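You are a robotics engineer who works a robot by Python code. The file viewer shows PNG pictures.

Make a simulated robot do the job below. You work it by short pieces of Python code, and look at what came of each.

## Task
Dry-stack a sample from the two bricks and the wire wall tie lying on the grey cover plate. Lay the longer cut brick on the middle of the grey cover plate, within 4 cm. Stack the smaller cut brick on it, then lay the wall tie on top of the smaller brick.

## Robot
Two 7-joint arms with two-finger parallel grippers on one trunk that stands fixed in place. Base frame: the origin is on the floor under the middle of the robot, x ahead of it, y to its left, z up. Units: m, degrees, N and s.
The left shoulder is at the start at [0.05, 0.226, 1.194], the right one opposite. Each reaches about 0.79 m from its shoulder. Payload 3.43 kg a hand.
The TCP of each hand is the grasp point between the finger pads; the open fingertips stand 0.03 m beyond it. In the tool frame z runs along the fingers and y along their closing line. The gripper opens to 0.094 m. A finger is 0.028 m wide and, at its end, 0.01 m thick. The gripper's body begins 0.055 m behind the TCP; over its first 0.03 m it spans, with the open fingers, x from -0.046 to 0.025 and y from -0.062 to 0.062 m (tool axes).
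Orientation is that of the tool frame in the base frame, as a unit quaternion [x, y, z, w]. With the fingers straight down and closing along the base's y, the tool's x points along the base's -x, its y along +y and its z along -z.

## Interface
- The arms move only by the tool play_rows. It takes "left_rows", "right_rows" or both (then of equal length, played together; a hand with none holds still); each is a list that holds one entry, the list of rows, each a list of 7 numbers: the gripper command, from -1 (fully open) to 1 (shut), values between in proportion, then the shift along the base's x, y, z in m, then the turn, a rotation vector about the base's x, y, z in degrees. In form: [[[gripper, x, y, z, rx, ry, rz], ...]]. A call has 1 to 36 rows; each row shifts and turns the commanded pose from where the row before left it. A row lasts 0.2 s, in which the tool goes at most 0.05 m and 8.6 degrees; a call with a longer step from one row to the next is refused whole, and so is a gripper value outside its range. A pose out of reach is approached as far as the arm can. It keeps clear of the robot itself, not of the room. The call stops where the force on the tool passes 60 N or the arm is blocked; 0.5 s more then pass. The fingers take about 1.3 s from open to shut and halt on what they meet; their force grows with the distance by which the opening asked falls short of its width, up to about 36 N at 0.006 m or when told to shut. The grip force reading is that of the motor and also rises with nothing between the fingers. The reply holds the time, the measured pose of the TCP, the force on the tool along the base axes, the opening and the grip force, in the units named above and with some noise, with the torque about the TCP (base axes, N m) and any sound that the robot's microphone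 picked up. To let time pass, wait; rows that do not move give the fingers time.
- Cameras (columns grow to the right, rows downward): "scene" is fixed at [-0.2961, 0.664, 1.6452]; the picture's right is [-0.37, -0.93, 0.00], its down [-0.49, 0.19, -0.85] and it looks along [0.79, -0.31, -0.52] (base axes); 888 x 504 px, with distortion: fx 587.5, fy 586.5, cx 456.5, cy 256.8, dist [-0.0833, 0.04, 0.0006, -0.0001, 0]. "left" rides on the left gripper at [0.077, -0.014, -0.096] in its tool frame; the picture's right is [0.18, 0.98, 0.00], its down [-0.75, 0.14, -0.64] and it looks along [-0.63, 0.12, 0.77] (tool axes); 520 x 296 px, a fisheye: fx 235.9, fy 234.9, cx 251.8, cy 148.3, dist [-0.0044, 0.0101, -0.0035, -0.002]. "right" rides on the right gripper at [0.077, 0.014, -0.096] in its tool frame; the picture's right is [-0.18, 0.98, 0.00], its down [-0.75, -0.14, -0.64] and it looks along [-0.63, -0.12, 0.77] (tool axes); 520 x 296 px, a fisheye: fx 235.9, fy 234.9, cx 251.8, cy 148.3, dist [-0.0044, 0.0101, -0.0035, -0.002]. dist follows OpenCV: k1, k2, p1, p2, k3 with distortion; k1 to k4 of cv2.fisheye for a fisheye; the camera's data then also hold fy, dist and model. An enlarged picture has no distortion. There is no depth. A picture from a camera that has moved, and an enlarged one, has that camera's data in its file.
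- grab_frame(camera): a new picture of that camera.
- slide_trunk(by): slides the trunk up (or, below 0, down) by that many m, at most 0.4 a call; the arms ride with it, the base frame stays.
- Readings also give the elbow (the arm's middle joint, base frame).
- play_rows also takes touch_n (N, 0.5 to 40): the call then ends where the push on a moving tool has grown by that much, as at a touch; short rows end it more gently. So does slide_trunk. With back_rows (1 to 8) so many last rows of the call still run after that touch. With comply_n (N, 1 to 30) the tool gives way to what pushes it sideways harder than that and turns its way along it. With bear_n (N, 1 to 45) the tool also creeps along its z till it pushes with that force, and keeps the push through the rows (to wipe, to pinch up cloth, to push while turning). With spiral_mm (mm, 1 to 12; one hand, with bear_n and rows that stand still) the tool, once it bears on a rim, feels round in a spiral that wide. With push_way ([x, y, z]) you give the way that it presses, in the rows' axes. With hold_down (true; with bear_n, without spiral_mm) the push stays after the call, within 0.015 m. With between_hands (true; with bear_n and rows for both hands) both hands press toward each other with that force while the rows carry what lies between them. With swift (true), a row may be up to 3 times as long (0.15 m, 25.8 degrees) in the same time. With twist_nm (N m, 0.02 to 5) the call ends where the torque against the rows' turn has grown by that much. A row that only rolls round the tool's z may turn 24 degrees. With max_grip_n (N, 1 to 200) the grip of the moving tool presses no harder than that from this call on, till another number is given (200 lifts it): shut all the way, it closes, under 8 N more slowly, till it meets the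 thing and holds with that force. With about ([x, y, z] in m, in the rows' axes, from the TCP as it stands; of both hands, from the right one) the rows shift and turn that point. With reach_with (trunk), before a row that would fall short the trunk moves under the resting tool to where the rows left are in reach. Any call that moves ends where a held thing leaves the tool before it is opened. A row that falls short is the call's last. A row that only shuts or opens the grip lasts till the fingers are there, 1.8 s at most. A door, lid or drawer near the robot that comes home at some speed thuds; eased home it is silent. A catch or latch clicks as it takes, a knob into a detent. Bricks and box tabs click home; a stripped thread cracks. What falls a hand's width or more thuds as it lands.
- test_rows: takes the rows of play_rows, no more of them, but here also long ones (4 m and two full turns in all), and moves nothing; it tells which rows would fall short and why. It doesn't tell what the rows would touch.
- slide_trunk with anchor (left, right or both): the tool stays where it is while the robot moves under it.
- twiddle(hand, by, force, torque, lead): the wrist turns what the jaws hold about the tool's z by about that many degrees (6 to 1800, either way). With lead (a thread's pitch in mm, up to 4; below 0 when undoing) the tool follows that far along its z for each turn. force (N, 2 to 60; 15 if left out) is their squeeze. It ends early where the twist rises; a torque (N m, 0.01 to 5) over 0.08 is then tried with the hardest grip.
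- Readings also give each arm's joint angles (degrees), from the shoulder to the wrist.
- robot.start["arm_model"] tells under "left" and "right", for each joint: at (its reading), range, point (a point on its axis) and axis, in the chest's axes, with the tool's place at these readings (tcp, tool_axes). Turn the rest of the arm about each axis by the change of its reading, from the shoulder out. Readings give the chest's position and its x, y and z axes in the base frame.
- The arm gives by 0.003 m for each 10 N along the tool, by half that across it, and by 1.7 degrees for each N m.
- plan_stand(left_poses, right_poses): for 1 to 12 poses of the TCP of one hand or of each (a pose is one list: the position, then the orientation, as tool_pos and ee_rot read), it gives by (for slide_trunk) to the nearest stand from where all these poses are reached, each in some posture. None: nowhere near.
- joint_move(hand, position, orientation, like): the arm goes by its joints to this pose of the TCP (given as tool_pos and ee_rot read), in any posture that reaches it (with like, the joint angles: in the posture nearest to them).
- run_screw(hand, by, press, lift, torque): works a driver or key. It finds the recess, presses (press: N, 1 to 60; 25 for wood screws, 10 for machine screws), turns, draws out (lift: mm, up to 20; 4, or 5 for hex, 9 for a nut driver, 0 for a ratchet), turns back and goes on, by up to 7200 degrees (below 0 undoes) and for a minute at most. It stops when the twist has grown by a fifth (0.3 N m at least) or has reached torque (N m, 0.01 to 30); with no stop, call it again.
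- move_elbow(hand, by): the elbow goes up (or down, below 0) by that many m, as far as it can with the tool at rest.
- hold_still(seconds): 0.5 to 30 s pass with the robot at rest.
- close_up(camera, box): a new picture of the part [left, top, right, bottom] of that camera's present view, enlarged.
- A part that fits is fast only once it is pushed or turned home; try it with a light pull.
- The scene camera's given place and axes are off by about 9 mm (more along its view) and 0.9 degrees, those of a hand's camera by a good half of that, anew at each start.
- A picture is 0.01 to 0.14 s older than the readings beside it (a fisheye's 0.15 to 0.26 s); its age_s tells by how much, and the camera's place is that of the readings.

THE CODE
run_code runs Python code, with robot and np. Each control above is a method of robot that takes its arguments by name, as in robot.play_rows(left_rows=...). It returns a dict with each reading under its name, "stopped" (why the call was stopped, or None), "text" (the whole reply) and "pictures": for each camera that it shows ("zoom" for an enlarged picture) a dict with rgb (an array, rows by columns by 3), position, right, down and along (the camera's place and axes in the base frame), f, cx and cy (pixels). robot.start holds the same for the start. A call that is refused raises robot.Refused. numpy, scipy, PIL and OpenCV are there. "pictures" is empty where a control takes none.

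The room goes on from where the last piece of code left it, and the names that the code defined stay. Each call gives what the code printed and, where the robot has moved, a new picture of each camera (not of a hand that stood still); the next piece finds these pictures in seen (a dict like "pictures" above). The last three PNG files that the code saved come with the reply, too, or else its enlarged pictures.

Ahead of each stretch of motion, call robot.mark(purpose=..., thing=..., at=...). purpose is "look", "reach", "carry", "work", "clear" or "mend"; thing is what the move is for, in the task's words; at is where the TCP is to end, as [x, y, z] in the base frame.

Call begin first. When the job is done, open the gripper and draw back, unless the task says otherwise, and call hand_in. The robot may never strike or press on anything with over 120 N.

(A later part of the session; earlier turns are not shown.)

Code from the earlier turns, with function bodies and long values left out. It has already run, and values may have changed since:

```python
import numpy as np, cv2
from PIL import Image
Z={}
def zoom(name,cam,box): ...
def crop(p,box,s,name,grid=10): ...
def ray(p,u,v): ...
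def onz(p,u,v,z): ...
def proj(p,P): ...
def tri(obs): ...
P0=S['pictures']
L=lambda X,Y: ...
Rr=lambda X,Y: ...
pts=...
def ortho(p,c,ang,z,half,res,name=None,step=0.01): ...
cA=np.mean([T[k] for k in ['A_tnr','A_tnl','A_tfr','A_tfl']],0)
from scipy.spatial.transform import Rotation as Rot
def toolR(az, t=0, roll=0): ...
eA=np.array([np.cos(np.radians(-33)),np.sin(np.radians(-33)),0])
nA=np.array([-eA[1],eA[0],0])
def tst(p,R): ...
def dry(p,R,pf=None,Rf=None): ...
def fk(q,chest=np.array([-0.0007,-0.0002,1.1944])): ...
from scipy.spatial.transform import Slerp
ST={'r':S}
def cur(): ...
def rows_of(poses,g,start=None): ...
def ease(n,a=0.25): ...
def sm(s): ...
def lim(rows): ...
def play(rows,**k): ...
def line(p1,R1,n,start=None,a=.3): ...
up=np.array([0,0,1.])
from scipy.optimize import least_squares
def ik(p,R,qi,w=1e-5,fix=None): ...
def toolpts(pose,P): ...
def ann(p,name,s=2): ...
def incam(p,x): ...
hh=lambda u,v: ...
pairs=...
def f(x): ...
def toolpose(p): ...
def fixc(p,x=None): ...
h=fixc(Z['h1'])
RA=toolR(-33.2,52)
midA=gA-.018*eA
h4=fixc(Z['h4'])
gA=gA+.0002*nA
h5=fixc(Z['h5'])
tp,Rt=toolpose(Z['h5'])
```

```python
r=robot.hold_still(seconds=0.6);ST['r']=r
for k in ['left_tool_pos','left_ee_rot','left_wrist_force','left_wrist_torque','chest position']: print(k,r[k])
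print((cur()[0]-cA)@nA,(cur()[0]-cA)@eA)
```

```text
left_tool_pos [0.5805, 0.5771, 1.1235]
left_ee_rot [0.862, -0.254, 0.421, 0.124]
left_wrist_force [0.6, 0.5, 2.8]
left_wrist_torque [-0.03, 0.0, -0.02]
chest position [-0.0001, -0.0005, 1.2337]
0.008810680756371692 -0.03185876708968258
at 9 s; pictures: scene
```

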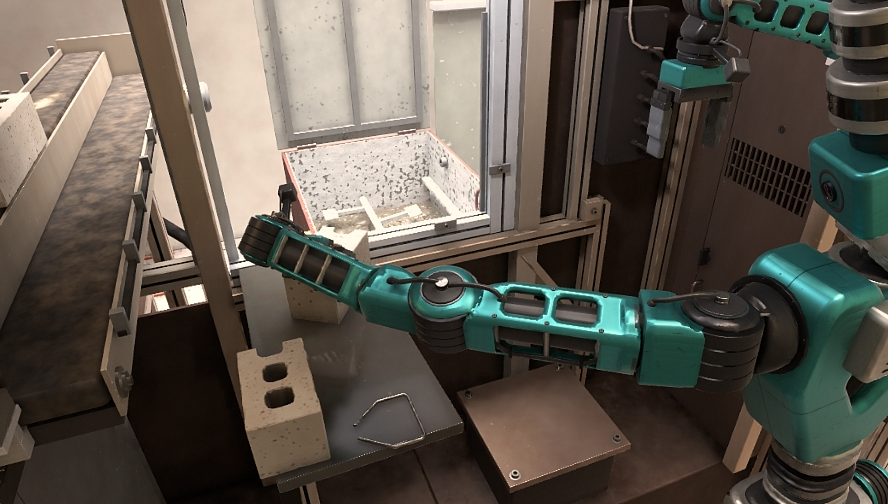

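```python
pairs[0][3][1]=.047;pairs[1][3][1]=.047
def f(x):
    e=[x[:3]/.004,x[3:6]/np.radians(.4)]
    for i,(n,a,b,g) in enumerate(pairs):
        P=x[6+3*i:9+3*i];c=incam(Z[n],x)
        uv=proj(c,[P*[1,-1,1],P]);e.append((uv-np.array([hh(*a),hh(*b)])).ravel()/(1.0 if i not in(2,3) else 2.5))
        e.append((P-g)/(np.array([.001,.0003,.0007]) if i<2 else np.array([.0015,.02,.001 if i==7 else .02]) ))
    return np.concatenate(e)
s=least_squares(f,np.concatenate([np.zeros(6)]+[p[3] for p in pairs]))
XC=s.x[:6];print(XC[:3],np.degrees(XC[3:]),s.cost);print(s.x[6:].reshape(-1,3))
print('ridge tip world',toolpts(cur(),[s.x[6:].reshape(-1,3)[3]]))
h=fixc(Z['h1']);h5=fixc(Z['h5'])
for z in [1.106,1.108,1.110,1.112,1.114,1.116]:
    a=cv2.cvtColor(ortho(h,cA+.0095*nA,-33,z,(.062,.04),.00025,step=0),cv2.COLOR_RGB2GRAY).astype(np.float32)
    b=cv2.cvtColor(ortho(h5,cA+.0095*nA,-33,z,(.062,.04),.00025,step=0),cv2.COLOR_RGB2GRAY).astype(np.float32)
    c,W=cv2.findTransformECC(a,b,np.eye(2,3,dtype=np.float32),cv2.MOTION_AFFINE)
    print(z,round(c,4),W.ravel())
ortho(h5,cA,-33,1.111,(.11,.07),.00025,'a.png');ortho(h,cA,-33,1.111,(.11,.07),.00025,'b.png');
```

```text
[-0.002   0.0041  0.0044] [ 0.3407 -0.1717 -0.4006] 7.731778325501494
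[[ 0.0132  0.047   0.0299]
 [-0.0127  0.0471  0.0299]
 [ 0.0121  0.0462  0.0057]
 [-0.0114  0.0464  0.0067]
 [ 0.0248  0.021  -0.0624]
 [ 0.0248  0.0211 -0.0625]
 [ 0.0246  0.0386 -0.0625]
 [ 0.0254  0.0448 -0.055 ]
 [ 0.0238  0.0462 -0.0724]]
ridge tip world [[0.5539 0.5391 1.1103]]
1.106 0.9862 [ 1.0107 -0.0087  5.7666  0.0063  0.9992 -1.213 ]
1.108 0.986 [ 1.006  -0.0089  6.7501  0.0061  0.9937 -0.8464]
1.11 0.9856 [ 1.0012 -0.0091  7.7478  0.006   0.9881 -0.4612]
1.112 0.9852 [ 0.9963 -0.0092  8.6962  0.0059  0.9822 -0.0361]
1.114 0.9847 [ 0.9914 -0.0091  9.6021  0.0058  0.9762  0.417 ]
1.116 0.9839 [ 0.987  -0.0088 10.3653  0.0058  0.9702  0.8513]
at 9 s; pictures: a.png, b.png
```

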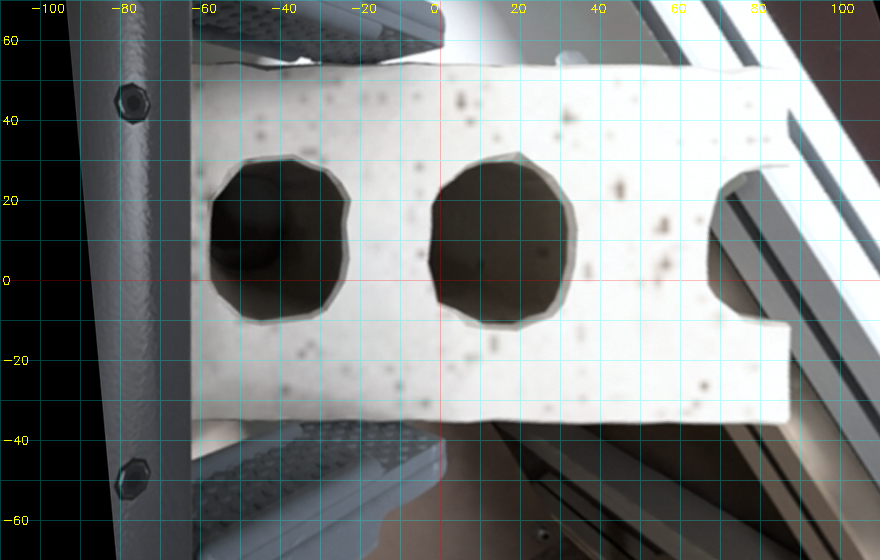

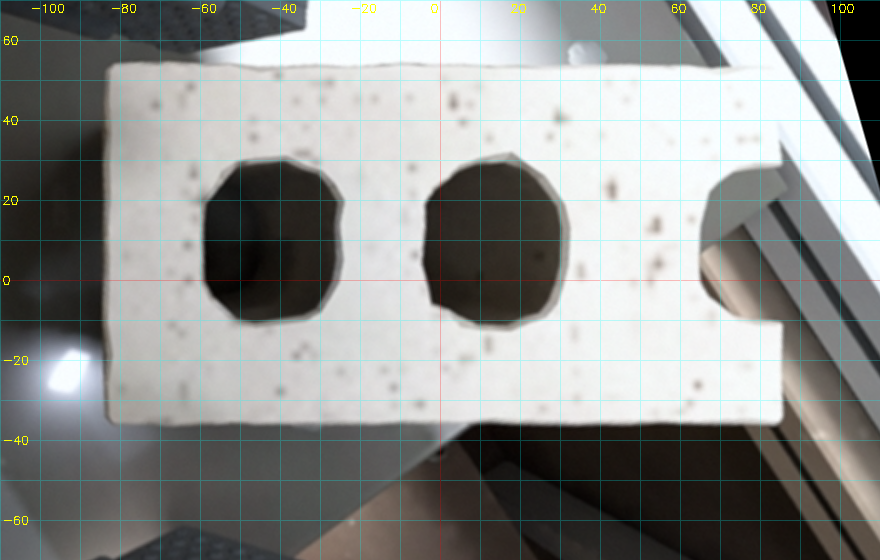

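```python
p,_=cur();d=0.008*eA+np.array([0,0,.0024])
rows=[[-1]+list(.3*d+[0,0,.0012])+[0,0,0],[-1]+list(.7*d-[0,0,.0012])+[0,0,0],[-1,0,0,0,0,0,0],[1,0,0,0,0,0,0],[1,0,0,0,0,0,0],[1,0,0,0,0,0,0]]
rows=[[float(x) for x in r] for r in rows]
t=robot.test_rows(left_rows=[rows])['text'];print(t)
if 'every row' in t:
    robot.mark(purpose='reach',thing='longer cut brick',at=[float(x) for x in p+d])
    play(rows)
print((cur()[0]-cA)@nA,(cur()[0]-cA)@eA)
```

```text
every row is in reach
clock: 11.2
left_tool_pos: [0.5888, 0.5728, 1.1256]
left_ee_rot: [0.861, -0.259, 0.42, 0.127]
left_wrist_force: [2.5, 1.2, 0.8]
left_mean force: [0.52, 0.58, -0.22]
left_wrist_torque: [-0.02, 0.05, -0.32]
left_grip_width: 0.092
left_grasp_force: 36.6
left_joint angles: [86.6, 54.9, -69.3, 18.6, -57.8, 77.4, -74.9]
left_elbow: [0.239, 0.4622, 1.2304]
left joints allow a turn about the tool's z of: [90.0, -250.0]
trunk travel left (down, up): [-0.261, 0.005]
chest position: [0.0003, -0.0002, 1.2337]
0.009724901304831104 -0.022555853525170977
at 11 s; pictures: scene, left
```

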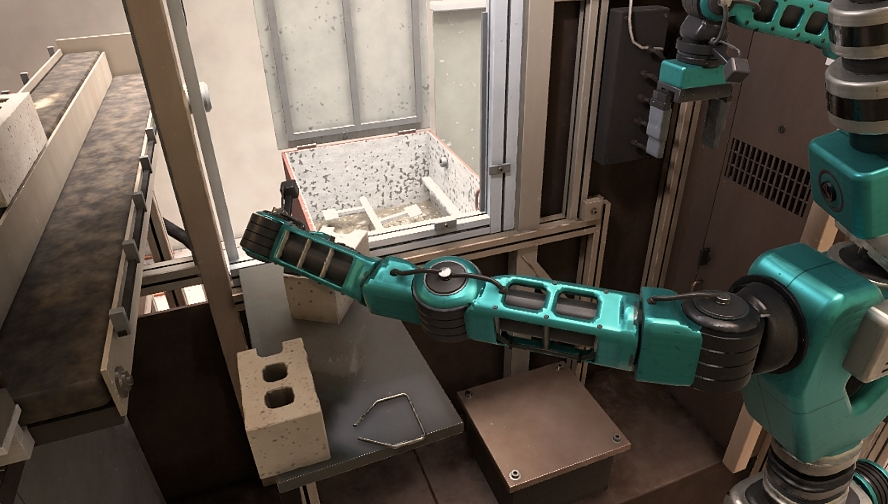

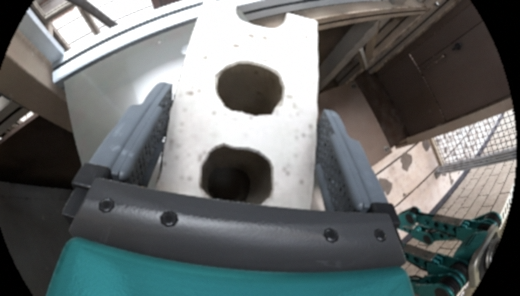

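```python
zoom('h7','left',[130,0,380,220])
pG,RG=cur()
robot.mark(purpose='carry',thing='longer cut brick',at=[0.467,0.584,1.126])
r=play(rows_of(line(pG+.018*up-.008*eA,RG,5),1)+[[1,0,0,0,0,0,0]]*2)
zoom('h8','left',[130,0,380,220]);
```

```text
h7 (520, 520, 3) 374.3 251.3 349.9 [0.5704 0.6019 1.2449] [-0.4489 -0.8817  0.1453] [-0.8862  0.4184 -0.1992] [ 0.1148 -0.2181 -0.9691]
clock: 13.2
left_tool_pos: [0.582, 0.5813, 1.1385]
left_ee_rot: [0.865, -0.256, 0.413, 0.123]
left_wrist_force: [0.8, -0.5, -25.2]
left_mean force: [-0.13, -0.02, -24.11]
left_wrist_torque: [0.28, 0.49, -0.02]
left_grip_width: 0.0921
left_grasp_force: 36.0
left_joint angles: [88.3, 57.6, -70.1, 23.0, -59.6, 77.7, -71.5]
left_elbow: [0.2277, 0.4714, 1.2351]
left joints allow a turn about the tool's z of: [100.0, -240.0]
trunk travel left (down, up): [-0.261, 0.005]
chest position: [0.0034, 0.0025, 1.2346]
h8 (520, 520, 3) 374.3 251.3 349.9 [0.5666 0.6088 1.2585] [-0.4374 -0.8875  0.1451] [-0.8936  0.4108 -0.181 ] [ 0.101  -0.2088 -0.9727]
at 13 s; pictures: scene, left, h7.png, h8.png
```

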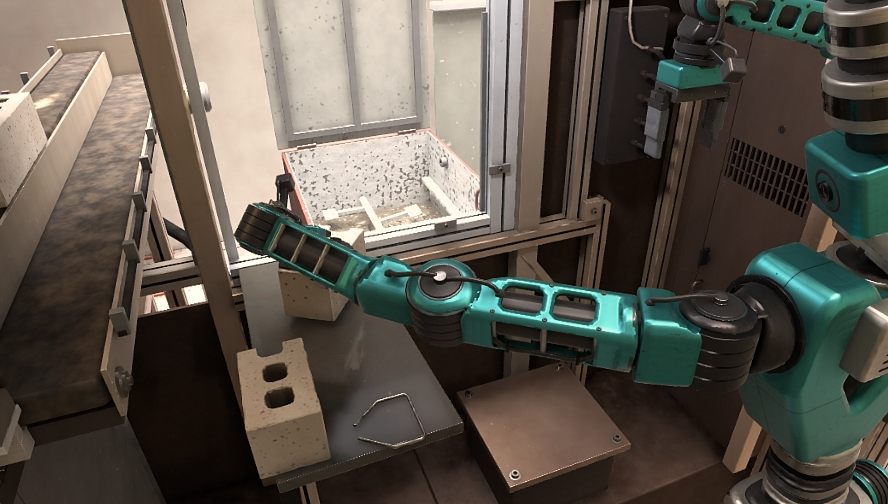

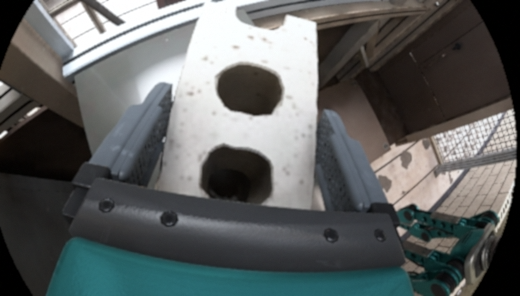

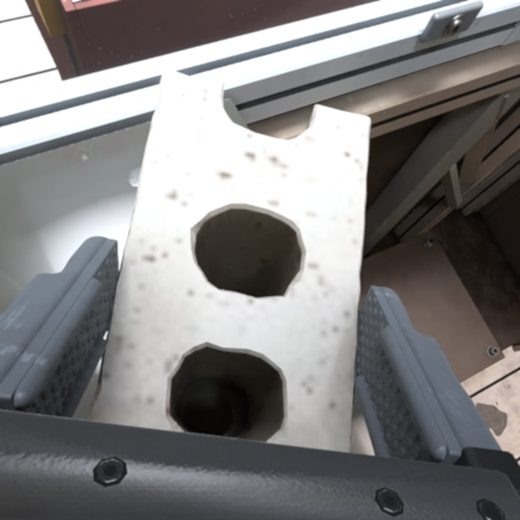

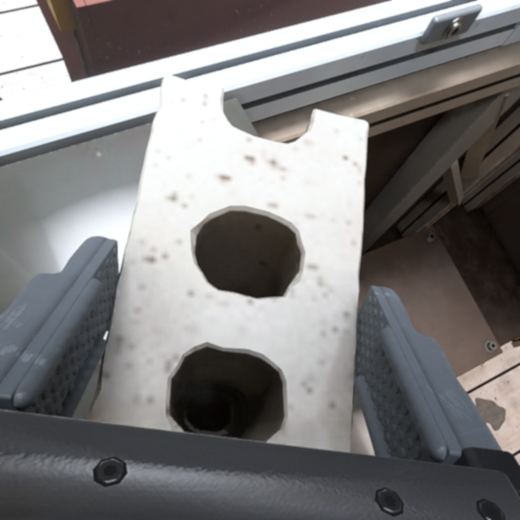

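```python
C=np.array([0.490,0.583,0.]);e2=np.array([np.cos(np.radians(2)),np.sin(np.radians(2)),0]);n2=np.array([-e2[1],e2[0],0])
p,R=cur();tg=C-.0235*e2;tg[2]=1.140
robot.mark(purpose='carry',thing='longer cut brick',at=[float(tg[0]),float(tg[1]),1.126])
ps=line(tg,toolR(2,53.3),12,a=.35)
ps=[(q+up*.005*np.sin(np.pi*(i+1)/12),Q) for i,(q,Q) in enumerate(ps)]
r=play(rows_of(ps,1))
if r['stopped'] is None and r['left_wrist_force'][2]<-18:
    r=play([[1,0,0,-.003,0,0,0]]*8,touch_n=14)
```

```text
clock: 16.9
left_tool_pos: [0.465, 0.5797, 1.1442]
left_ee_rot: [0.894, 0.016, 0.449, -0.008]
left_wrist_force: [0.9, 0.0, -24.1]
left_wrist_torque: [-0.02, 0.52, 0.01]
left_grip_width: 0.092
left_grasp_force: 35.2
left_joint angles: [73.6, 99.9, -71.6, 94.6, -83.5, 38.7, -4.5]
left_elbow: [0.0208, 0.5284, 1.2525]
left joints allow a turn about the tool's z of: [160.0, -170.0]
trunk travel left (down, up): [-0.261, 0.005]
chest position: [0.0041, 0.0019, 1.2314]
clock: 18.5
left_tool_pos: [0.465, 0.5792, 1.1397]
left_ee_rot: [0.886, 0.015, 0.463, -0.008]
left_wrist_force: [-1.3, 1.0, -17.1]
left_wrist_torque: [0.04, -0.1, -0.02]
left_grip_width: 0.092
left_grasp_force: 36.0
left_joint angles: [72.8, 100.6, -72.9, 95.4, -83.0, 34.8, -4.8]
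left_elbow: [0.0188, 0.5273, 1.2508]
left joints allow a turn about the tool's z of: [160.0, -170.0]
trunk travel left (down, up): [-0.261, 0.005]
chest position: [0.0012, 0.0021, 1.2337]
stopped in row 5 (left hand): the force on the tool changed by as much as was asked; the commanded pose now lies on the row's line, as far along as the tool got
at 19 s; pictures: scene, left
```

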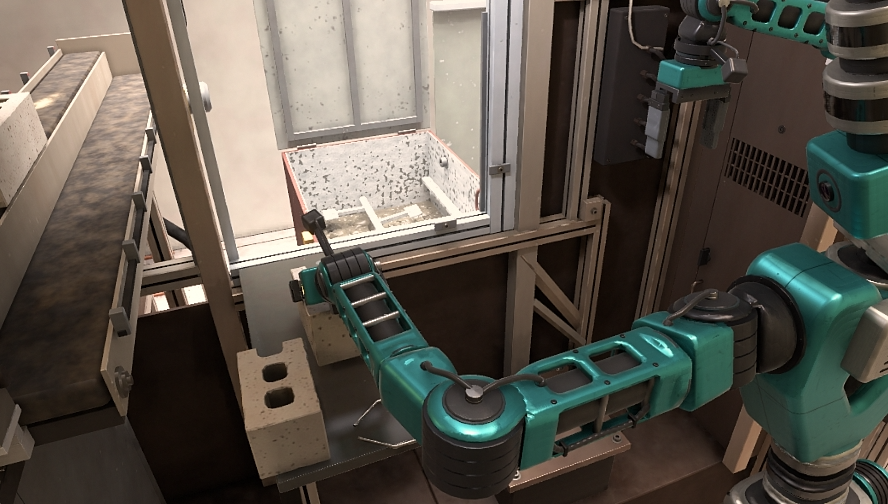

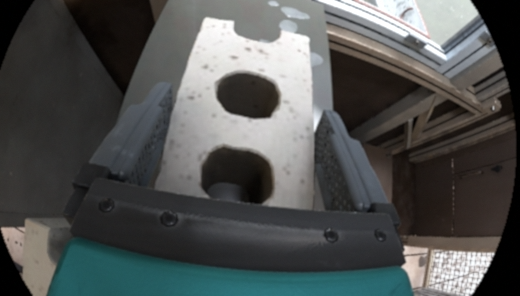

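```python
zoom('h9','left',[130,0,380,220]);zoom('s9','scene',[240,220,420,400]);
```

```text
h9 (520, 520, 3) 374.3 251.3 349.9 [0.4285 0.5917 1.2576] [ 0.1385 -0.9787  0.1514] [-0.9526 -0.1735 -0.2502] [ 0.2712 -0.1095 -0.9563]
s9 (505, 888, 3) 1621.7 797.6 102.8 [-0.2961  0.664   1.6452] [-0.3666 -0.9304  0.    ] [-0.4853  0.1913 -0.8531] [ 0.7937 -0.3128 -0.5217]
at 19 s; pictures: h9.png, s9.png
```

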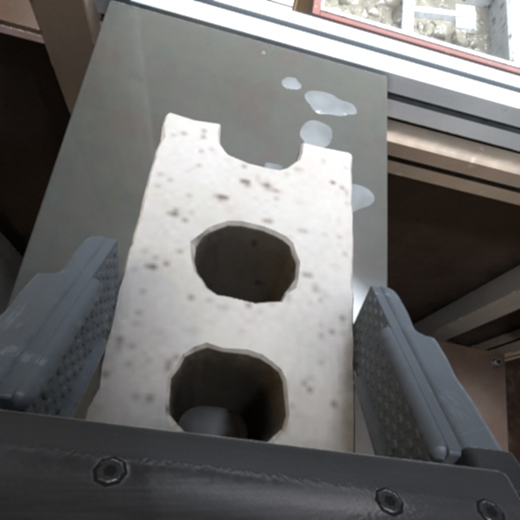

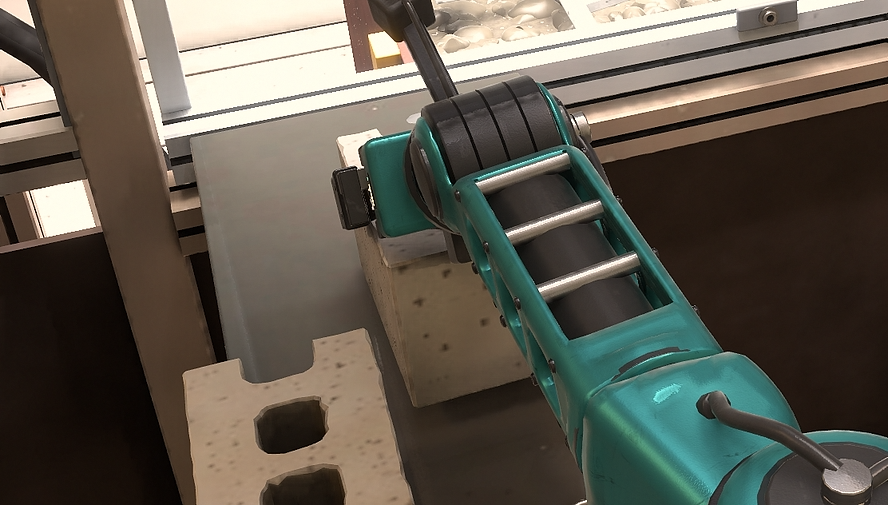

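```python
h7=fixc(Z['h7']);h9=fixc(Z['h9'])
m=[((163,71),(167,113)),((223,83),(219,124)),((315,105),(303,143)),((371,116),(352,154)),((191,229),(191,243)),((285,297),(282,301)),((208,343),(207,344)),((167,381),(168,380)),((282,372),(283,373)),((302,255),(299,263))]
W=np.array([onz(h7,*a,1.110) for a,b in m]);cA2=cA+.0093*nA+.002*eA;cA2[2]=1.110
Lc=(W-cA2)@np.stack([eA,nA,up],1)
def f(x): return (proj(h9,x[:3]+Rot.from_euler('ZYX',x[3:],degrees=True).apply(Lc))-np.array([b for a,b in m])).ravel()
s=least_squares(f,[.49,.58,1.12,2,8,0]);print(s.x,np.abs(s.fun).max())
Rb=Rot.from_euler('ZYX',s.x[3:],degrees=True);edge=s.x[:3]+Rb.apply([.085,0,-.09]);print('far bottom edge',edge,'near bottom',s.x[:3]+Rb.apply([-.085,0,-.09]))
for uv in [(111,1),(387,76),(387,280),(20,270)]: print(onz(h9,*uv,1.021))
print(onz(fixc(Z['h3']),*hh(103,179),1.021))
l0c=fixc(P0['left']);print(onz(l0c,*L(213,82)[1:],1.021),onz(l0c,*L(580,240)[1:],1.021),[onz(l0c,*pts[k][0][1:],1.110) for k in['B_tnr','B_tnl','B_tfr','B_tfl']])
```

```text
[0.4916 0.5793 1.1214 2.4507 7.247  0.2437] 2.1482595197774117
far bottom edge [0.5644 0.5828 1.0214] near bottom [0.396  0.5756 1.0428]
[0.7576 0.7143 1.021 ]
[0.76   0.4812 1.021 ]
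[0.5672 0.4709 1.021 ]
[0.5199 0.7118 1.021 ]
[0.7584 0.7172 1.021 ]
[0.2271 0.4485 1.021 ] [0.2358 0.6388 1.021 ] [array([0.2345, 0.637 , 1.11  ]), array([0.2342, 0.7278, 1.11  ]), array([0.3877, 0.6395, 1.11  ]), array([0.3875, 0.7321, 1.11  ])]
at 19 s; pictures: none, as the robot has not moved
```

```python
p,R=cur()
ps=[(edge+Rot.from_rotvec(-n2*np.radians(7.25*s)).apply(p-edge)-up*.003*s,Rot.from_rotvec(-n2*np.radians(4*s))*R) for s in ease(8,.4)]
print(ps[-1][0])
robot.mark(purpose='carry',thing='longer cut brick',at=[float(x) for x in ps[-1][0]])
r=play(rows_of(ps,1)+[[1,0,0,0,0,0,0]]*2,touch_n=22)
```

```text
[0.4509 0.5787 1.1232]
clock: 20.7
left_tool_pos: [0.4514, 0.577, 1.1279]
left_ee_rot: [0.87, 0.016, 0.492, -0.01]
left_wrist_force: [1.5, 2.3, -3.1]
left_mean force: [1.22, 2.74, -4.06]
left_wrist_torque: [-0.29, 0.24, -0.7]
left_grip_width: 0.0917
left_grasp_force: 36.1
left_joint angles: [71.6, 104.1, -77.4, 98.7, -80.3, 25.4, -7.2]
left_elbow: [0.0018, 0.5223, 1.2578]
left joints allow a turn about the tool's z of: [160.0, -300.0]
trunk travel left (down, up): [-0.261, 0.005]
chest position: [0.0007, 0.0005, 1.2341]
at 21 s; pictures: scene, left
```

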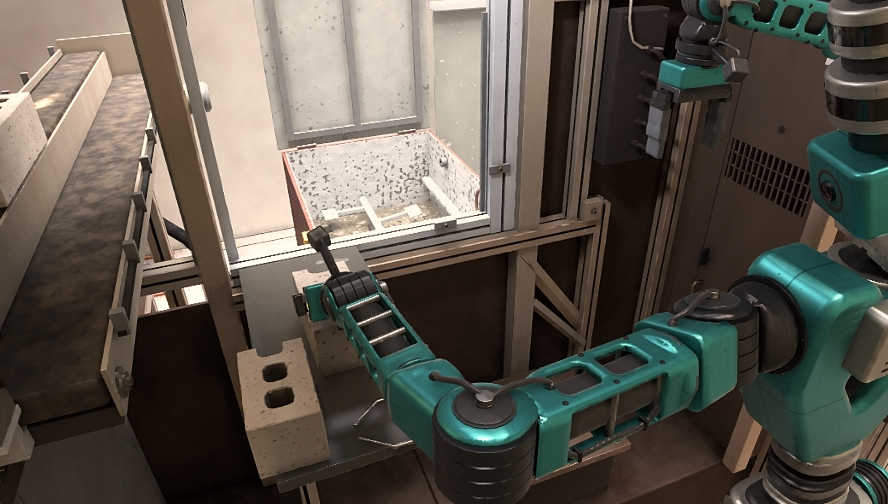

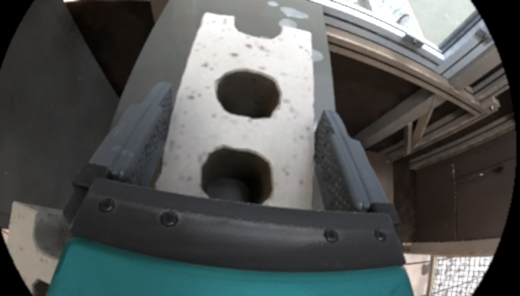

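```python
p,R=cur()
RB=toolR(0.7,0);gB=np.array([.308,.6835,1.120]);preB=gB+up*.038
pu=p+[0,.0007,.03]
ps1=[(p+[0,.0007,0]+up*z,R) for z in (.003,.009,.018,.03)]
sl=Slerp([0,1],Rot.concatenate([R,RB]));ps2=[]
for i,s in enumerate(ease(13,.3)):
    q=pu+(preB-pu)*s;q[2]+=.03*np.sin(np.pi*((i+1)/13)**.8);ps2.append((q,sl(min(s,1))))
later=[(gB,RB),(gB+.11*up,RB),(np.array([.4,.63,1.232]),RB),(np.array([.477,.579,1.23]),toolR(2.4,0)),(np.array([.477,.579,1.208]),toolR(2.4,0)),(np.array([.477,.579,1.24]),toolR(2.4,0))]
rows=rows_of(ps1+ps2,-1);print(lim(rows))
t=robot.test_rows(left_rows=[rows_of(ps1+ps2+later,-1)])['text'];print(t)
if 'every row' in t:
    robot.mark(purpose='clear',thing='longer cut brick',at=[float(x) for x in pu])
    r=play([[-1,0,0,0,0,0,0]]+rows[:4])
    if r['stopped'] is None and abs(r['left_wrist_force'][2])<4:
        robot.mark(purpose='reach',thing='smaller cut brick',at=[float(x) for x in gB])
        r=play(rows_of(ps2,-1)+[[-1,0,0,0,0,0,0]])
```

```text
(17, np.float64(0.019957909254738927), np.float64(6.481133095460151))
every row is in reach
clock: 24.0
left_tool_pos: [0.4522, 0.5789, 1.1472]
left_ee_rot: [0.874, 0.015, 0.485, -0.009]
left_wrist_force: [0.1, -0.8, 0.2]
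left_wrist_torque: [0.01, -0.03, 0.0]
left_grip_width: 0.0941
left_grasp_force: 0.1
left_joint angles: [72.0, 104.0, -73.7, 97.7, -79.8, 30.4, -7.3]
left_elbow: [0.001, 0.5233, 1.2578]
left joints allow a turn about the tool's z of: [160.0, -180.0]
trunk travel left (down, up): [-0.261, 0.006]
chest position: [-0.0006, -0.0004, 1.2345]
clock: 27.0
left_tool_pos: [0.3059, 0.6834, 1.1602]
left_ee_rot: [1.0, 0.004, 0.003, 0.004]
left_wrist_force: [0.1, 0.8, 0.6]
left_wrist_torque: [-0.02, -0.03, 0.02]
left_grip_width: 0.0941
left_grasp_force: 0.1
left_joint angles: [70.5, 87.2, -42.6, 59.7, -105.2, 113.2, -30.5]
left_elbow: [0.0814, 0.5276, 1.2362]
left joints allow a turn about the tool's z of: [140.0, -200.0]
trunk travel left (down, up): [-0.261, 0.006]
chest position: [-0.0006, -0.0003, 1.2345]
at 27 s; pictures: scene, left
```

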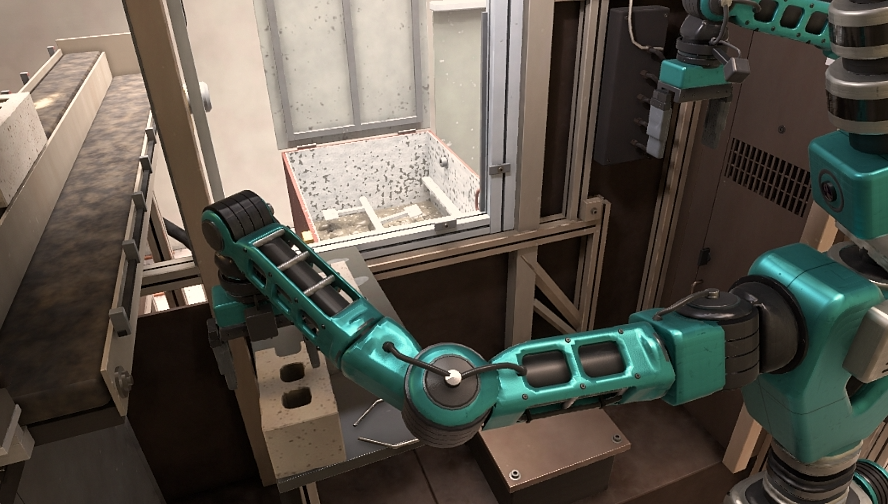

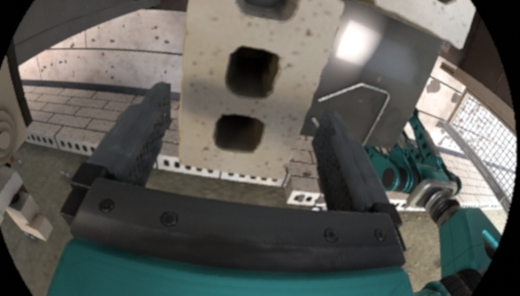

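```python
zoom('s10','scene',[200,200,520,504]);zoom('h10','left',[110,0,420,220]);hb=fixc(Z['h10']);print(toolpose(Z['h10']))
ortho(hb,(.311,.6835),0,1.110,(.11,.07),.00025,'a.png');
```

```text
s10 (505, 888, 3) 950.6 604.8 93.6 [-0.2961  0.664   1.6452] [-0.3666 -0.9304  0.    ] [-0.4853  0.1913 -0.8531] [ 0.7937 -0.3128 -0.5217]
h10 (520, 520, 3) 278.0 227.7 335.6 [0.3804 0.7013 1.2565] [ 0.192  -0.9814  0.0093] [-0.757  -0.1421  0.6378] [-0.6246 -0.1295 -0.7702]
(array([0.3043, 0.6855, 1.1596]), array([[ 0.9999,  0.0105,  0.008 ],
       [ 0.0106, -0.9999, -0.0088],
       [ 0.0079,  0.0089, -0.9999]]))
at 27 s; pictures: s10.png, h10.png, a.png
```

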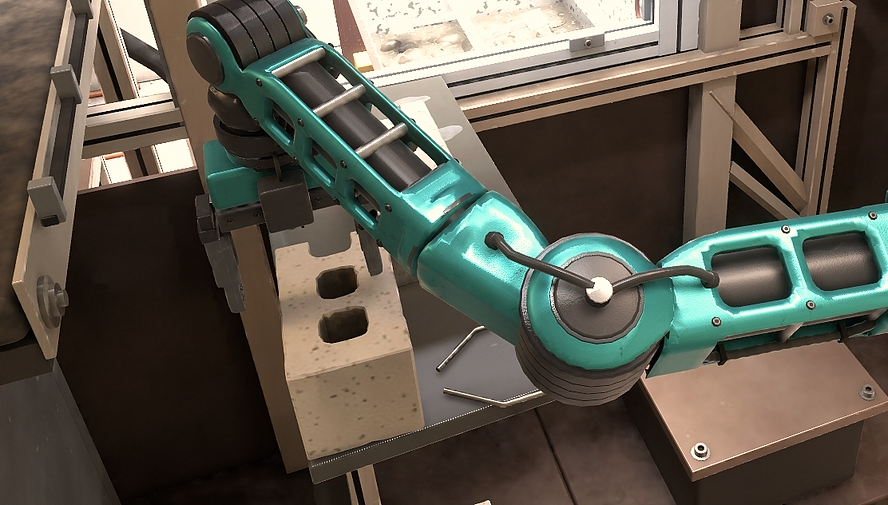

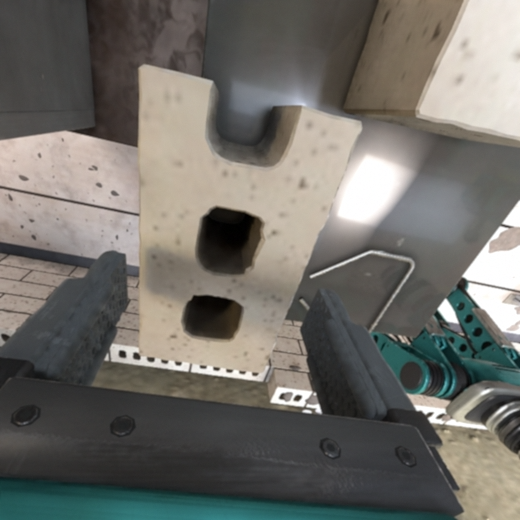

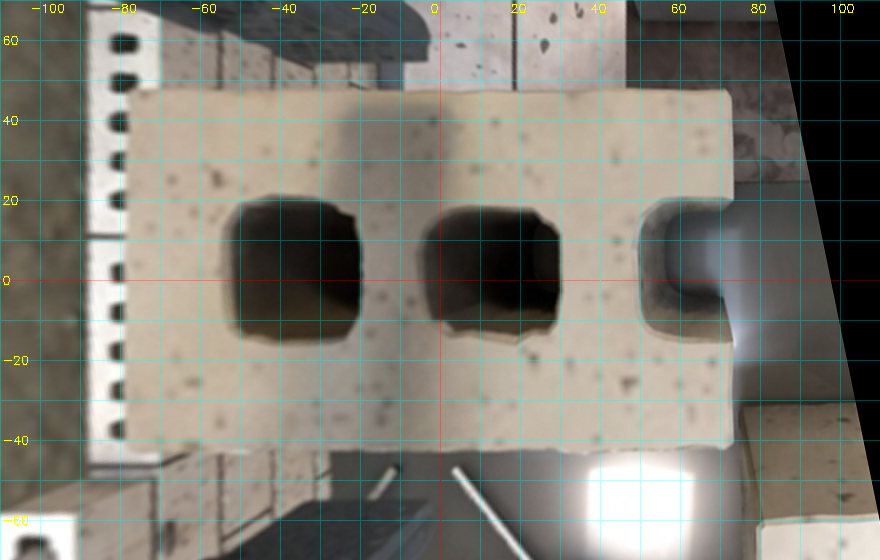

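```python
print(Z['s10']['age_s'],Z['h10']['age_s'])
r=robot.hold_still(seconds=0.6);ST['r']=r
for k in ['left_tool_pos','left_ee_rot','left_wrist_force','left_wrist_torque']: print(k,r[k])
zoom('s11','scene',[200,200,520,504]);zoom('h11','left',[110,0,420,220]);hb=fixc(Z['h11']);print(toolpose(Z['h11']))
ortho(hb,(.311,.665),0,1.110,(.11,.07),.00025,'a.png');
```

```text
0.108 0.236
left_tool_pos [0.3059, 0.6833, 1.1604]
left_ee_rot [1.0, 0.004, 0.004, 0.002]
left_wrist_force [0.4, -0.1, -0.2]
left_wrist_torque [0.0, 0.01, 0.01]
s11 (505, 888, 3) 950.6 604.8 93.6 [-0.2961  0.664   1.6452] [-0.3666 -0.9304  0.    ] [-0.4853  0.1913 -0.8531] [ 0.7937 -0.3128 -0.5217]
h11 (520, 520, 3) 278.0 227.7 335.6 [0.3803 0.7012 1.2567] [ 0.1925 -0.9813  0.0086] [-0.7572 -0.1429  0.6374] [-0.6242 -0.1292 -0.7705]
(array([0.3043, 0.6855, 1.1598]), array([[ 0.9999,  0.011 ,  0.0084],
       [ 0.0111, -0.9999, -0.008 ],
       [ 0.0083,  0.0081, -0.9999]]))
at 28 s; pictures: scene, s11.png, h11.png, a.png
```

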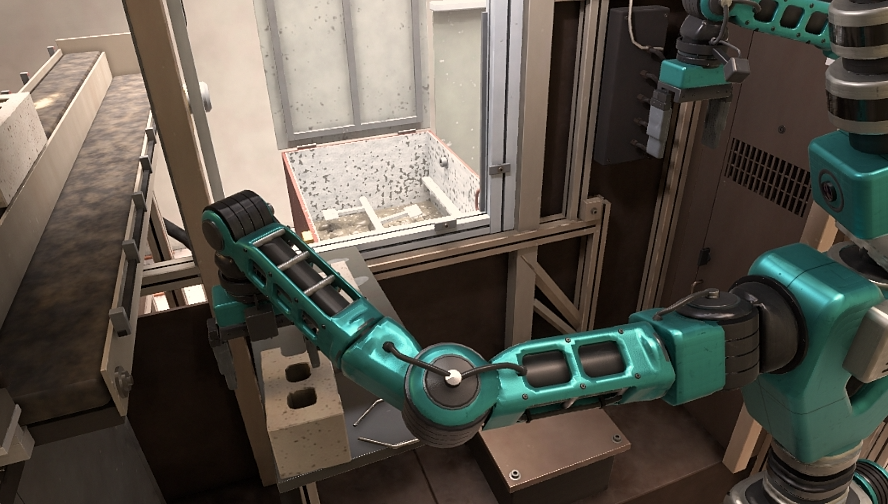

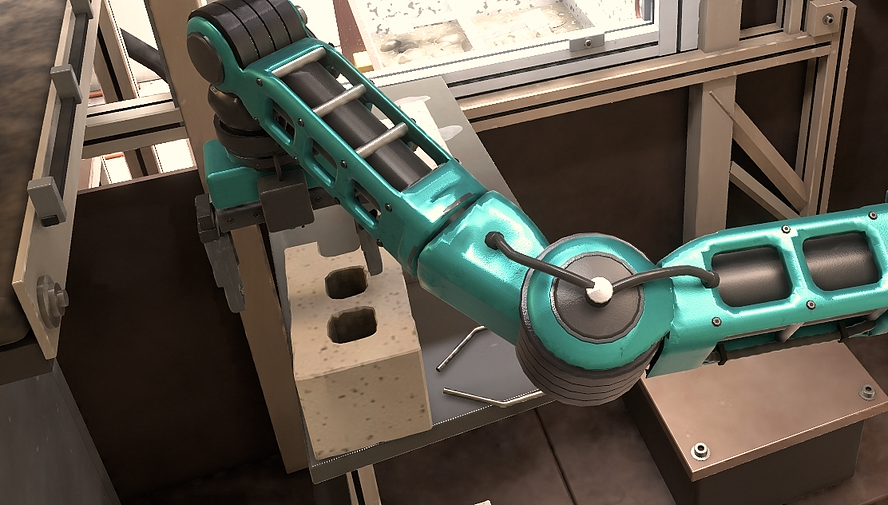

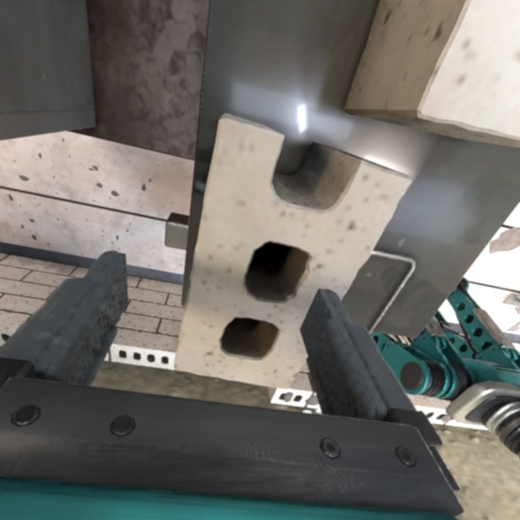

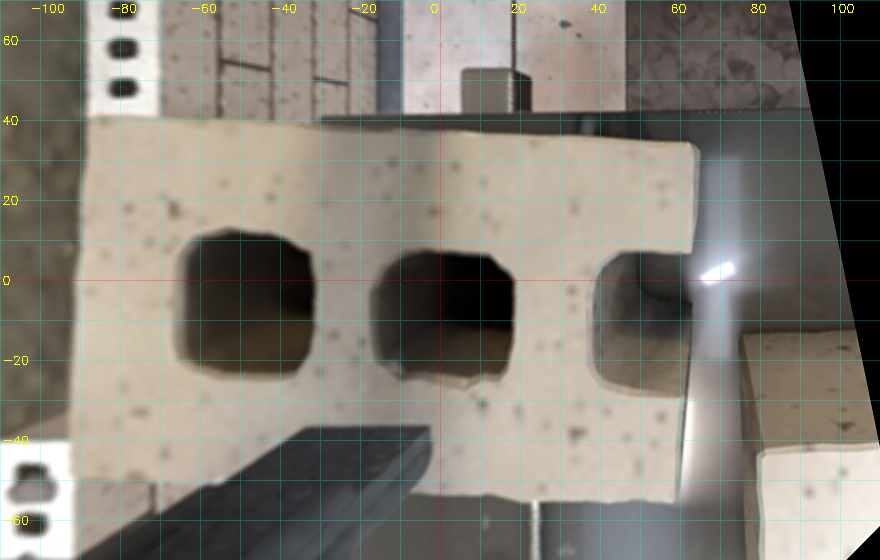

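```python
tp,Rt=toolpose(Z['h11']);st=(tp,Rot.from_matrix(Rt))
RB=toolR(-2.4,1);gB=np.array([.294,.6577,1.120])
robot.mark(purpose='reach',thing='smaller cut brick',at=[float(x) for x in gB])
rows=rows_of(line(gB+.028*up,RB,4,st),-1,st)+[[-1,0,0,0,0,0,0]]*2
r=play(rows)
zoom('h12','left',[110,0,420,220]);hb=fixc(Z['h12']);tp,Rt=toolpose(Z['h12']);print(tp,Rt)
ortho(hb,tp+.03*Rt[:,2],np.degrees(np.arctan2(Rt[1,0],Rt[0,0])),1.110,(.11,.07),.00025,'a.png');
```

```text
clock: 29.0
left_tool_pos: [0.2957, 0.6549, 1.1489]
left_ee_rot: [1.0, -0.019, 0.003, -0.003]
left_wrist_force: [-0.5, 0.2, 0.4]
left_mean force: [-0.01, 0.24, 0.05]
left_wrist_torque: [-0.01, 0.03, -0.04]
left_grip_width: 0.0941
left_grasp_force: 0.1
left_joint angles: [65.2, 95.6, -47.9, 72.7, -93.1, 106.8, -24.6]
left_elbow: [0.0409, 0.5295, 1.2518]
left joints allow a turn about the tool's z of: [140.0, -190.0]
trunk travel left (down, up): [-0.261, 0.006]
chest position: [-0.0006, -0.0004, 1.2345]
h12 (520, 520, 3) 278.0 227.7 335.6 [0.3711 0.6679 1.246 ] [ 0.1458 -0.9893 -0.0044] [-0.7635 -0.1154  0.6355] [-0.6292 -0.0893 -0.772 ]
[0.2945 0.6571 1.1489] [[ 0.9993 -0.0363  0.0086]
 [-0.0364 -0.9993  0.0048]
 [ 0.0084 -0.0051 -1.    ]]
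at 29 s; pictures: scene, left, h12.png, a.png
```

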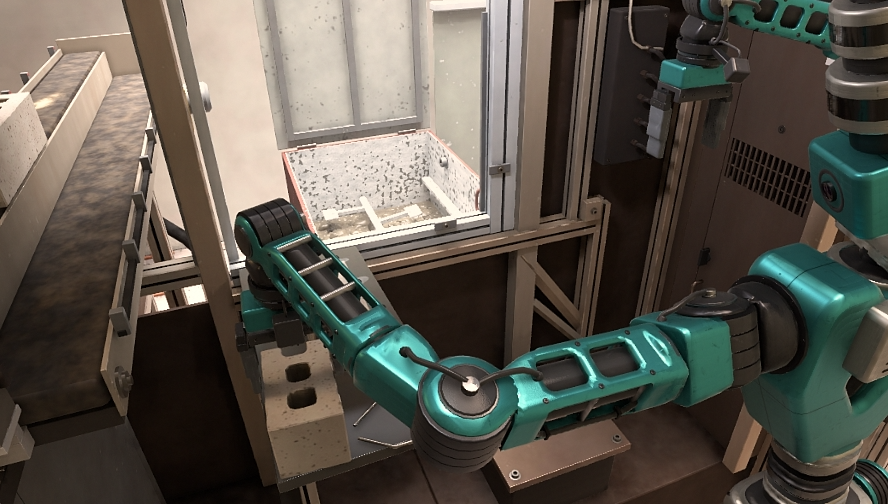

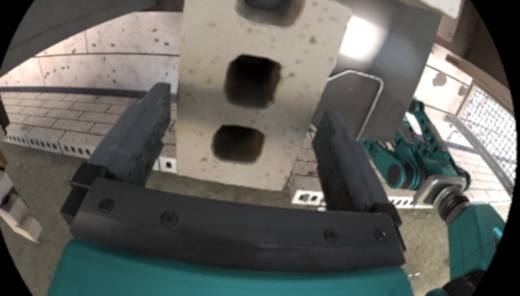

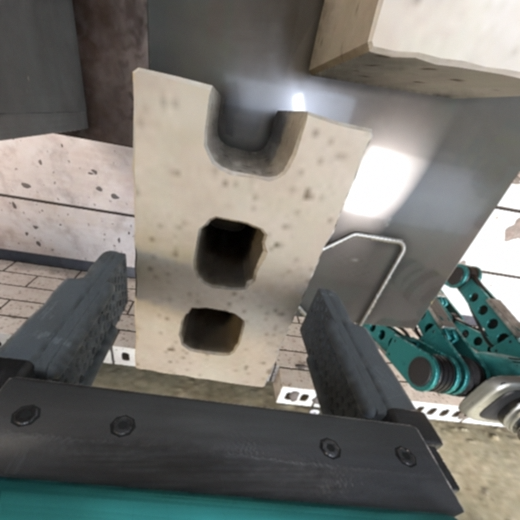

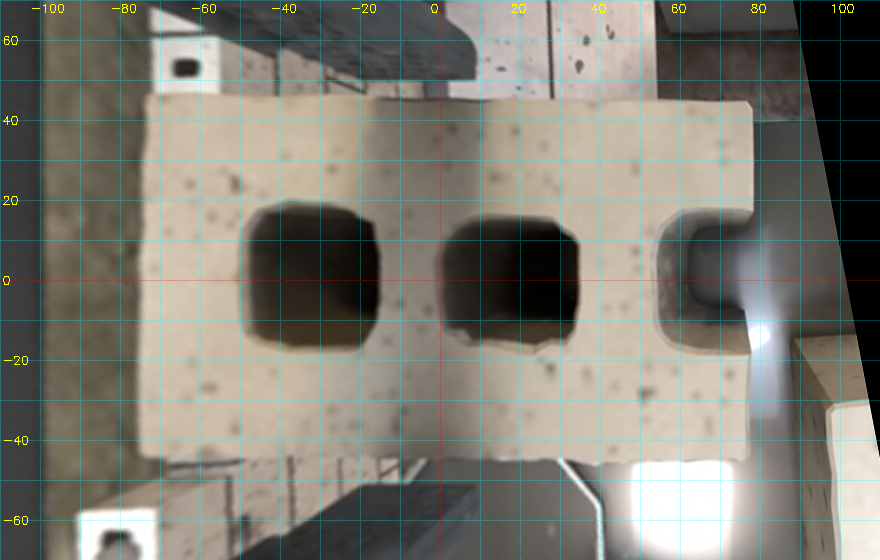

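```python
st=(tp,Rot.from_matrix(Rt));gB=tp+[-.0012,.0006,0];gB[2]=1.120
r=play(rows_of(line(gB,Rot.from_rotvec(np.radians([-.15,0,-.3]))*st[1],6,st,.2),-1,st),touch_n=7)
if r['left_tool_pos'][2]<1.124:
    r=play([[1,0,0,0,0,0,0]]*2)
zoom('h13','left',[110,0,420,220]);print(toolpose(Z['h13']))
zoom('s13','scene',[240,220,420,400])
ortho(fixc(Z['h11']),(.42,.59),0,1.110,(.11,.07),.00025,'a.png');
```

```text
clock: 30.7
left_tool_pos: [0.2966, 0.6568, 1.1198]
left_ee_rot: [1.0, -0.023, 0.005, -0.001]
left_wrist_force: [-0.4, -0.1, -0.1]
left_wrist_torque: [0.01, 0.01, 0.01]
left_grip_width: 0.0941
left_grasp_force: 0.1
left_joint angles: [62.5, 97.6, -52.9, 74.1, -89.1, 99.7, -24.9]
left_elbow: [0.0347, 0.5291, 1.2575]
left joints allow a turn about the tool's z of: [140.0, -190.0]
trunk travel left (down, up): [-0.261, 0.006]
chest position: [-0.0005, -0.0004, 1.2346]
clock: 31.7
left_tool_pos: [0.2972, 0.6564, 1.1179]
left_ee_rot: [1.0, -0.025, 0.006, 0.0]
left_wrist_force: [-1.3, -2.3, -0.8]
left_mean force: [-0.83, -1.7, -0.17]
left_wrist_torque: [0.03, -0.04, 0.02]
left_grip_width: 0.0918
left_grasp_force: 36.3
left_joint angles: [62.5, 97.5, -52.9, 74.0, -89.0, 99.8, -25.0]
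left_elbow: [0.0366, 0.5275, 1.2517]
left joints allow a turn about the tool's z of: [140.0, -190.0]
trunk travel left (down, up): [-0.261, 0.006]
chest position: [-0.0008, -0.0007, 1.2345]
h13 (520, 520, 3) 278.0 227.7 335.6 [0.372  0.6679 1.2147] [ 0.1364 -0.9907  0.0018] [-0.7653 -0.1043  0.635 ] [-0.6289 -0.088  -0.7725]
(array([0.2954, 0.6572, 1.1175]), array([[ 0.9989, -0.0458,  0.0101],
       [-0.0458, -0.999 , -0.0013],
       [ 0.0101,  0.0008, -0.9999]]))
s13 (505, 888, 3) 1621.7 797.6 102.8 [-0.2961  0.664   1.6452] [-0.3666 -0.9304  0.    ] [-0.4853  0.1913 -0.8531] [ 0.7937 -0.3128 -0.5217]
at 32 s; pictures: scene, left, h13.png, s13.png, a.png
```

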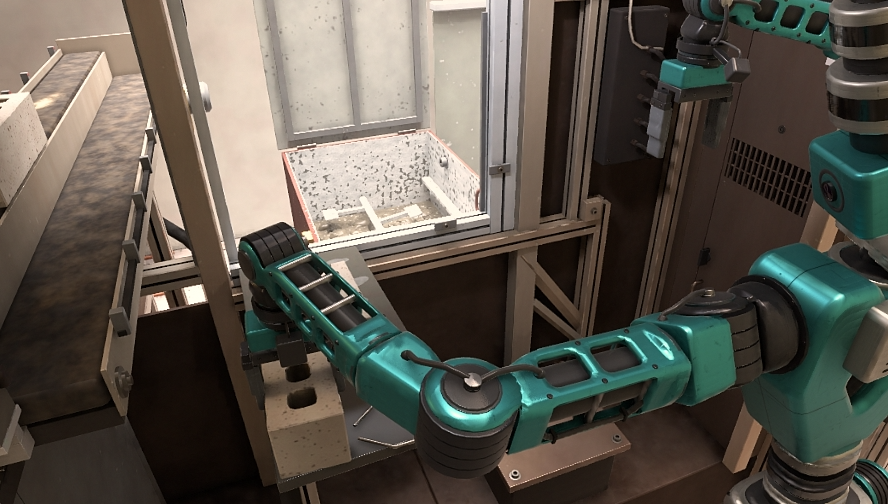

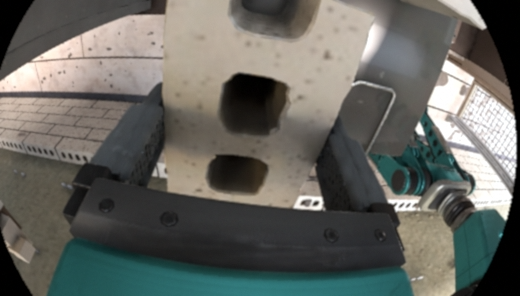

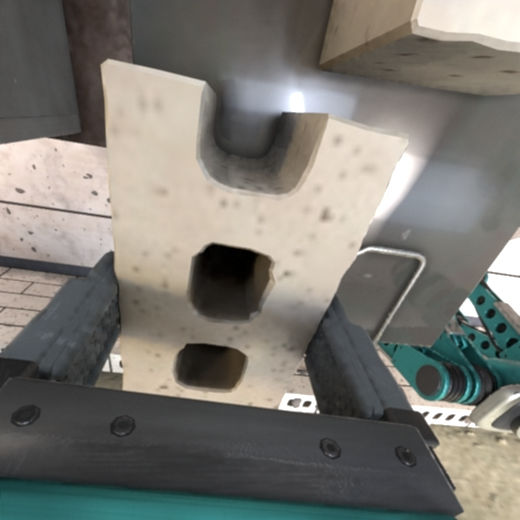

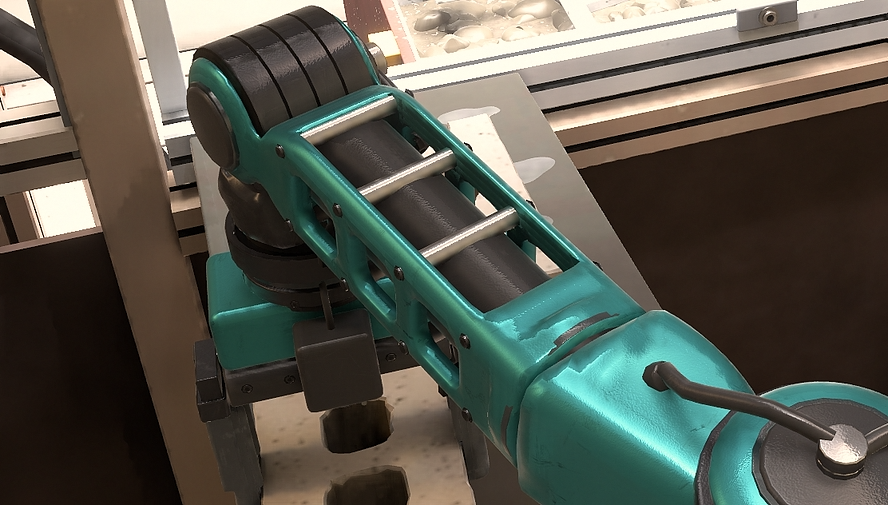

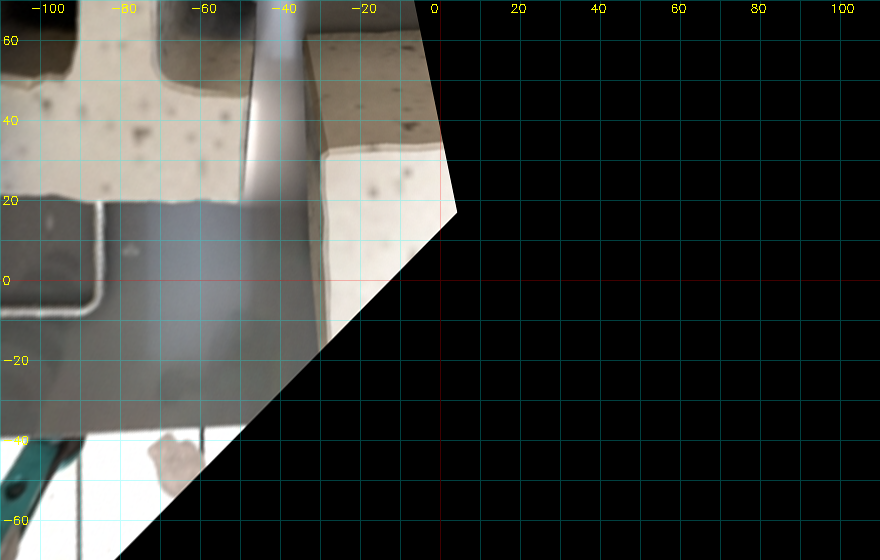

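```python
tp,Rt=toolpose(Z['h13']);st=(tp,Rot.from_matrix(Rt));BG=st
tgB=np.array([.4745,.582,tp[2]+.108]);RtB=Rot.from_euler('z',4.6,degrees=True)*st[1]
N=24;ps=[]
for i in range(1,N+1):
    zz=.118*sm(i/11)-.010*sm((i-17)/7); sx=sm((i-8)/16); sy=sm((i-5)/19)
    ps.append((np.array([tp[0]+(tgB[0]-tp[0])*sx,tp[1]+(tgB[1]-tp[1])*sy,tp[2]+zz]),Rot.from_euler('z',4.6*sx,degrees=True)*st[1]))
rows=rows_of(ps,1,st)+[[1,0,0,0,0,0,0]]*2;print(lim(rows))
t=robot.test_rows(left_rows=[rows])['text'];print(t)
if 'every row' in t:
    robot.mark(purpose='carry',thing='smaller cut brick',at=[.475,.582,1.208])
    r=play(rows)
    zoom('h14','left',[90,0,430,220]);print(toolpose(Z['h14']))
    zoom('s14','scene',[230,190,430,400])
```

```text
(26, np.float64(0.01770269318051655), np.float64(0.42900390625000007))
every row is in reach
clock: 38.5
left_tool_pos: [0.475, 0.5811, 1.224]
left_ee_rot: [1.0, 0.015, 0.004, 0.0]
left_wrist_force: [-0.2, -0.7, -22.0]
left_mean force: [-0.14, -0.29, -21.2]
left_wrist_torque: [-0.03, -0.06, -0.03]
left_grip_width: 0.0918
left_grasp_force: 36.0
left_joint angles: [-45.9, 131.7, 27.9, 37.6, -53.2, 96.9, -22.2]
left_elbow: [0.2155, 0.4443, 1.3688]
left joints allow a turn about the tool's z of: [150.0, -200.0]
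trunk travel left (down, up): [-0.261, 0.006]
chest position: [0.0009, 0.0028, 1.2357]
h14 (520, 520, 3) 242.4 239.9 328.7 [0.5493 0.5994 1.3232] [ 0.2126 -0.9772  0.0024] [-0.7551 -0.1629  0.6351] [-0.6201 -0.1369 -0.7725]
(array([0.4738, 0.5828, 1.226 ]), array([[ 0.9994,  0.0316,  0.0103],
       [ 0.0317, -0.9995, -0.0011],
       [ 0.0102,  0.0014, -0.9999]]))
s14 (505, 888, 3) 1389.1 747.3 160.3 [-0.2961  0.664   1.6452] [-0.3666 -0.9304  0.    ] [-0.4853  0.1913 -0.8531] [ 0.7937 -0.3128 -0.5217]
at 38 s; pictures: scene, left, h14.png, s14.png
```

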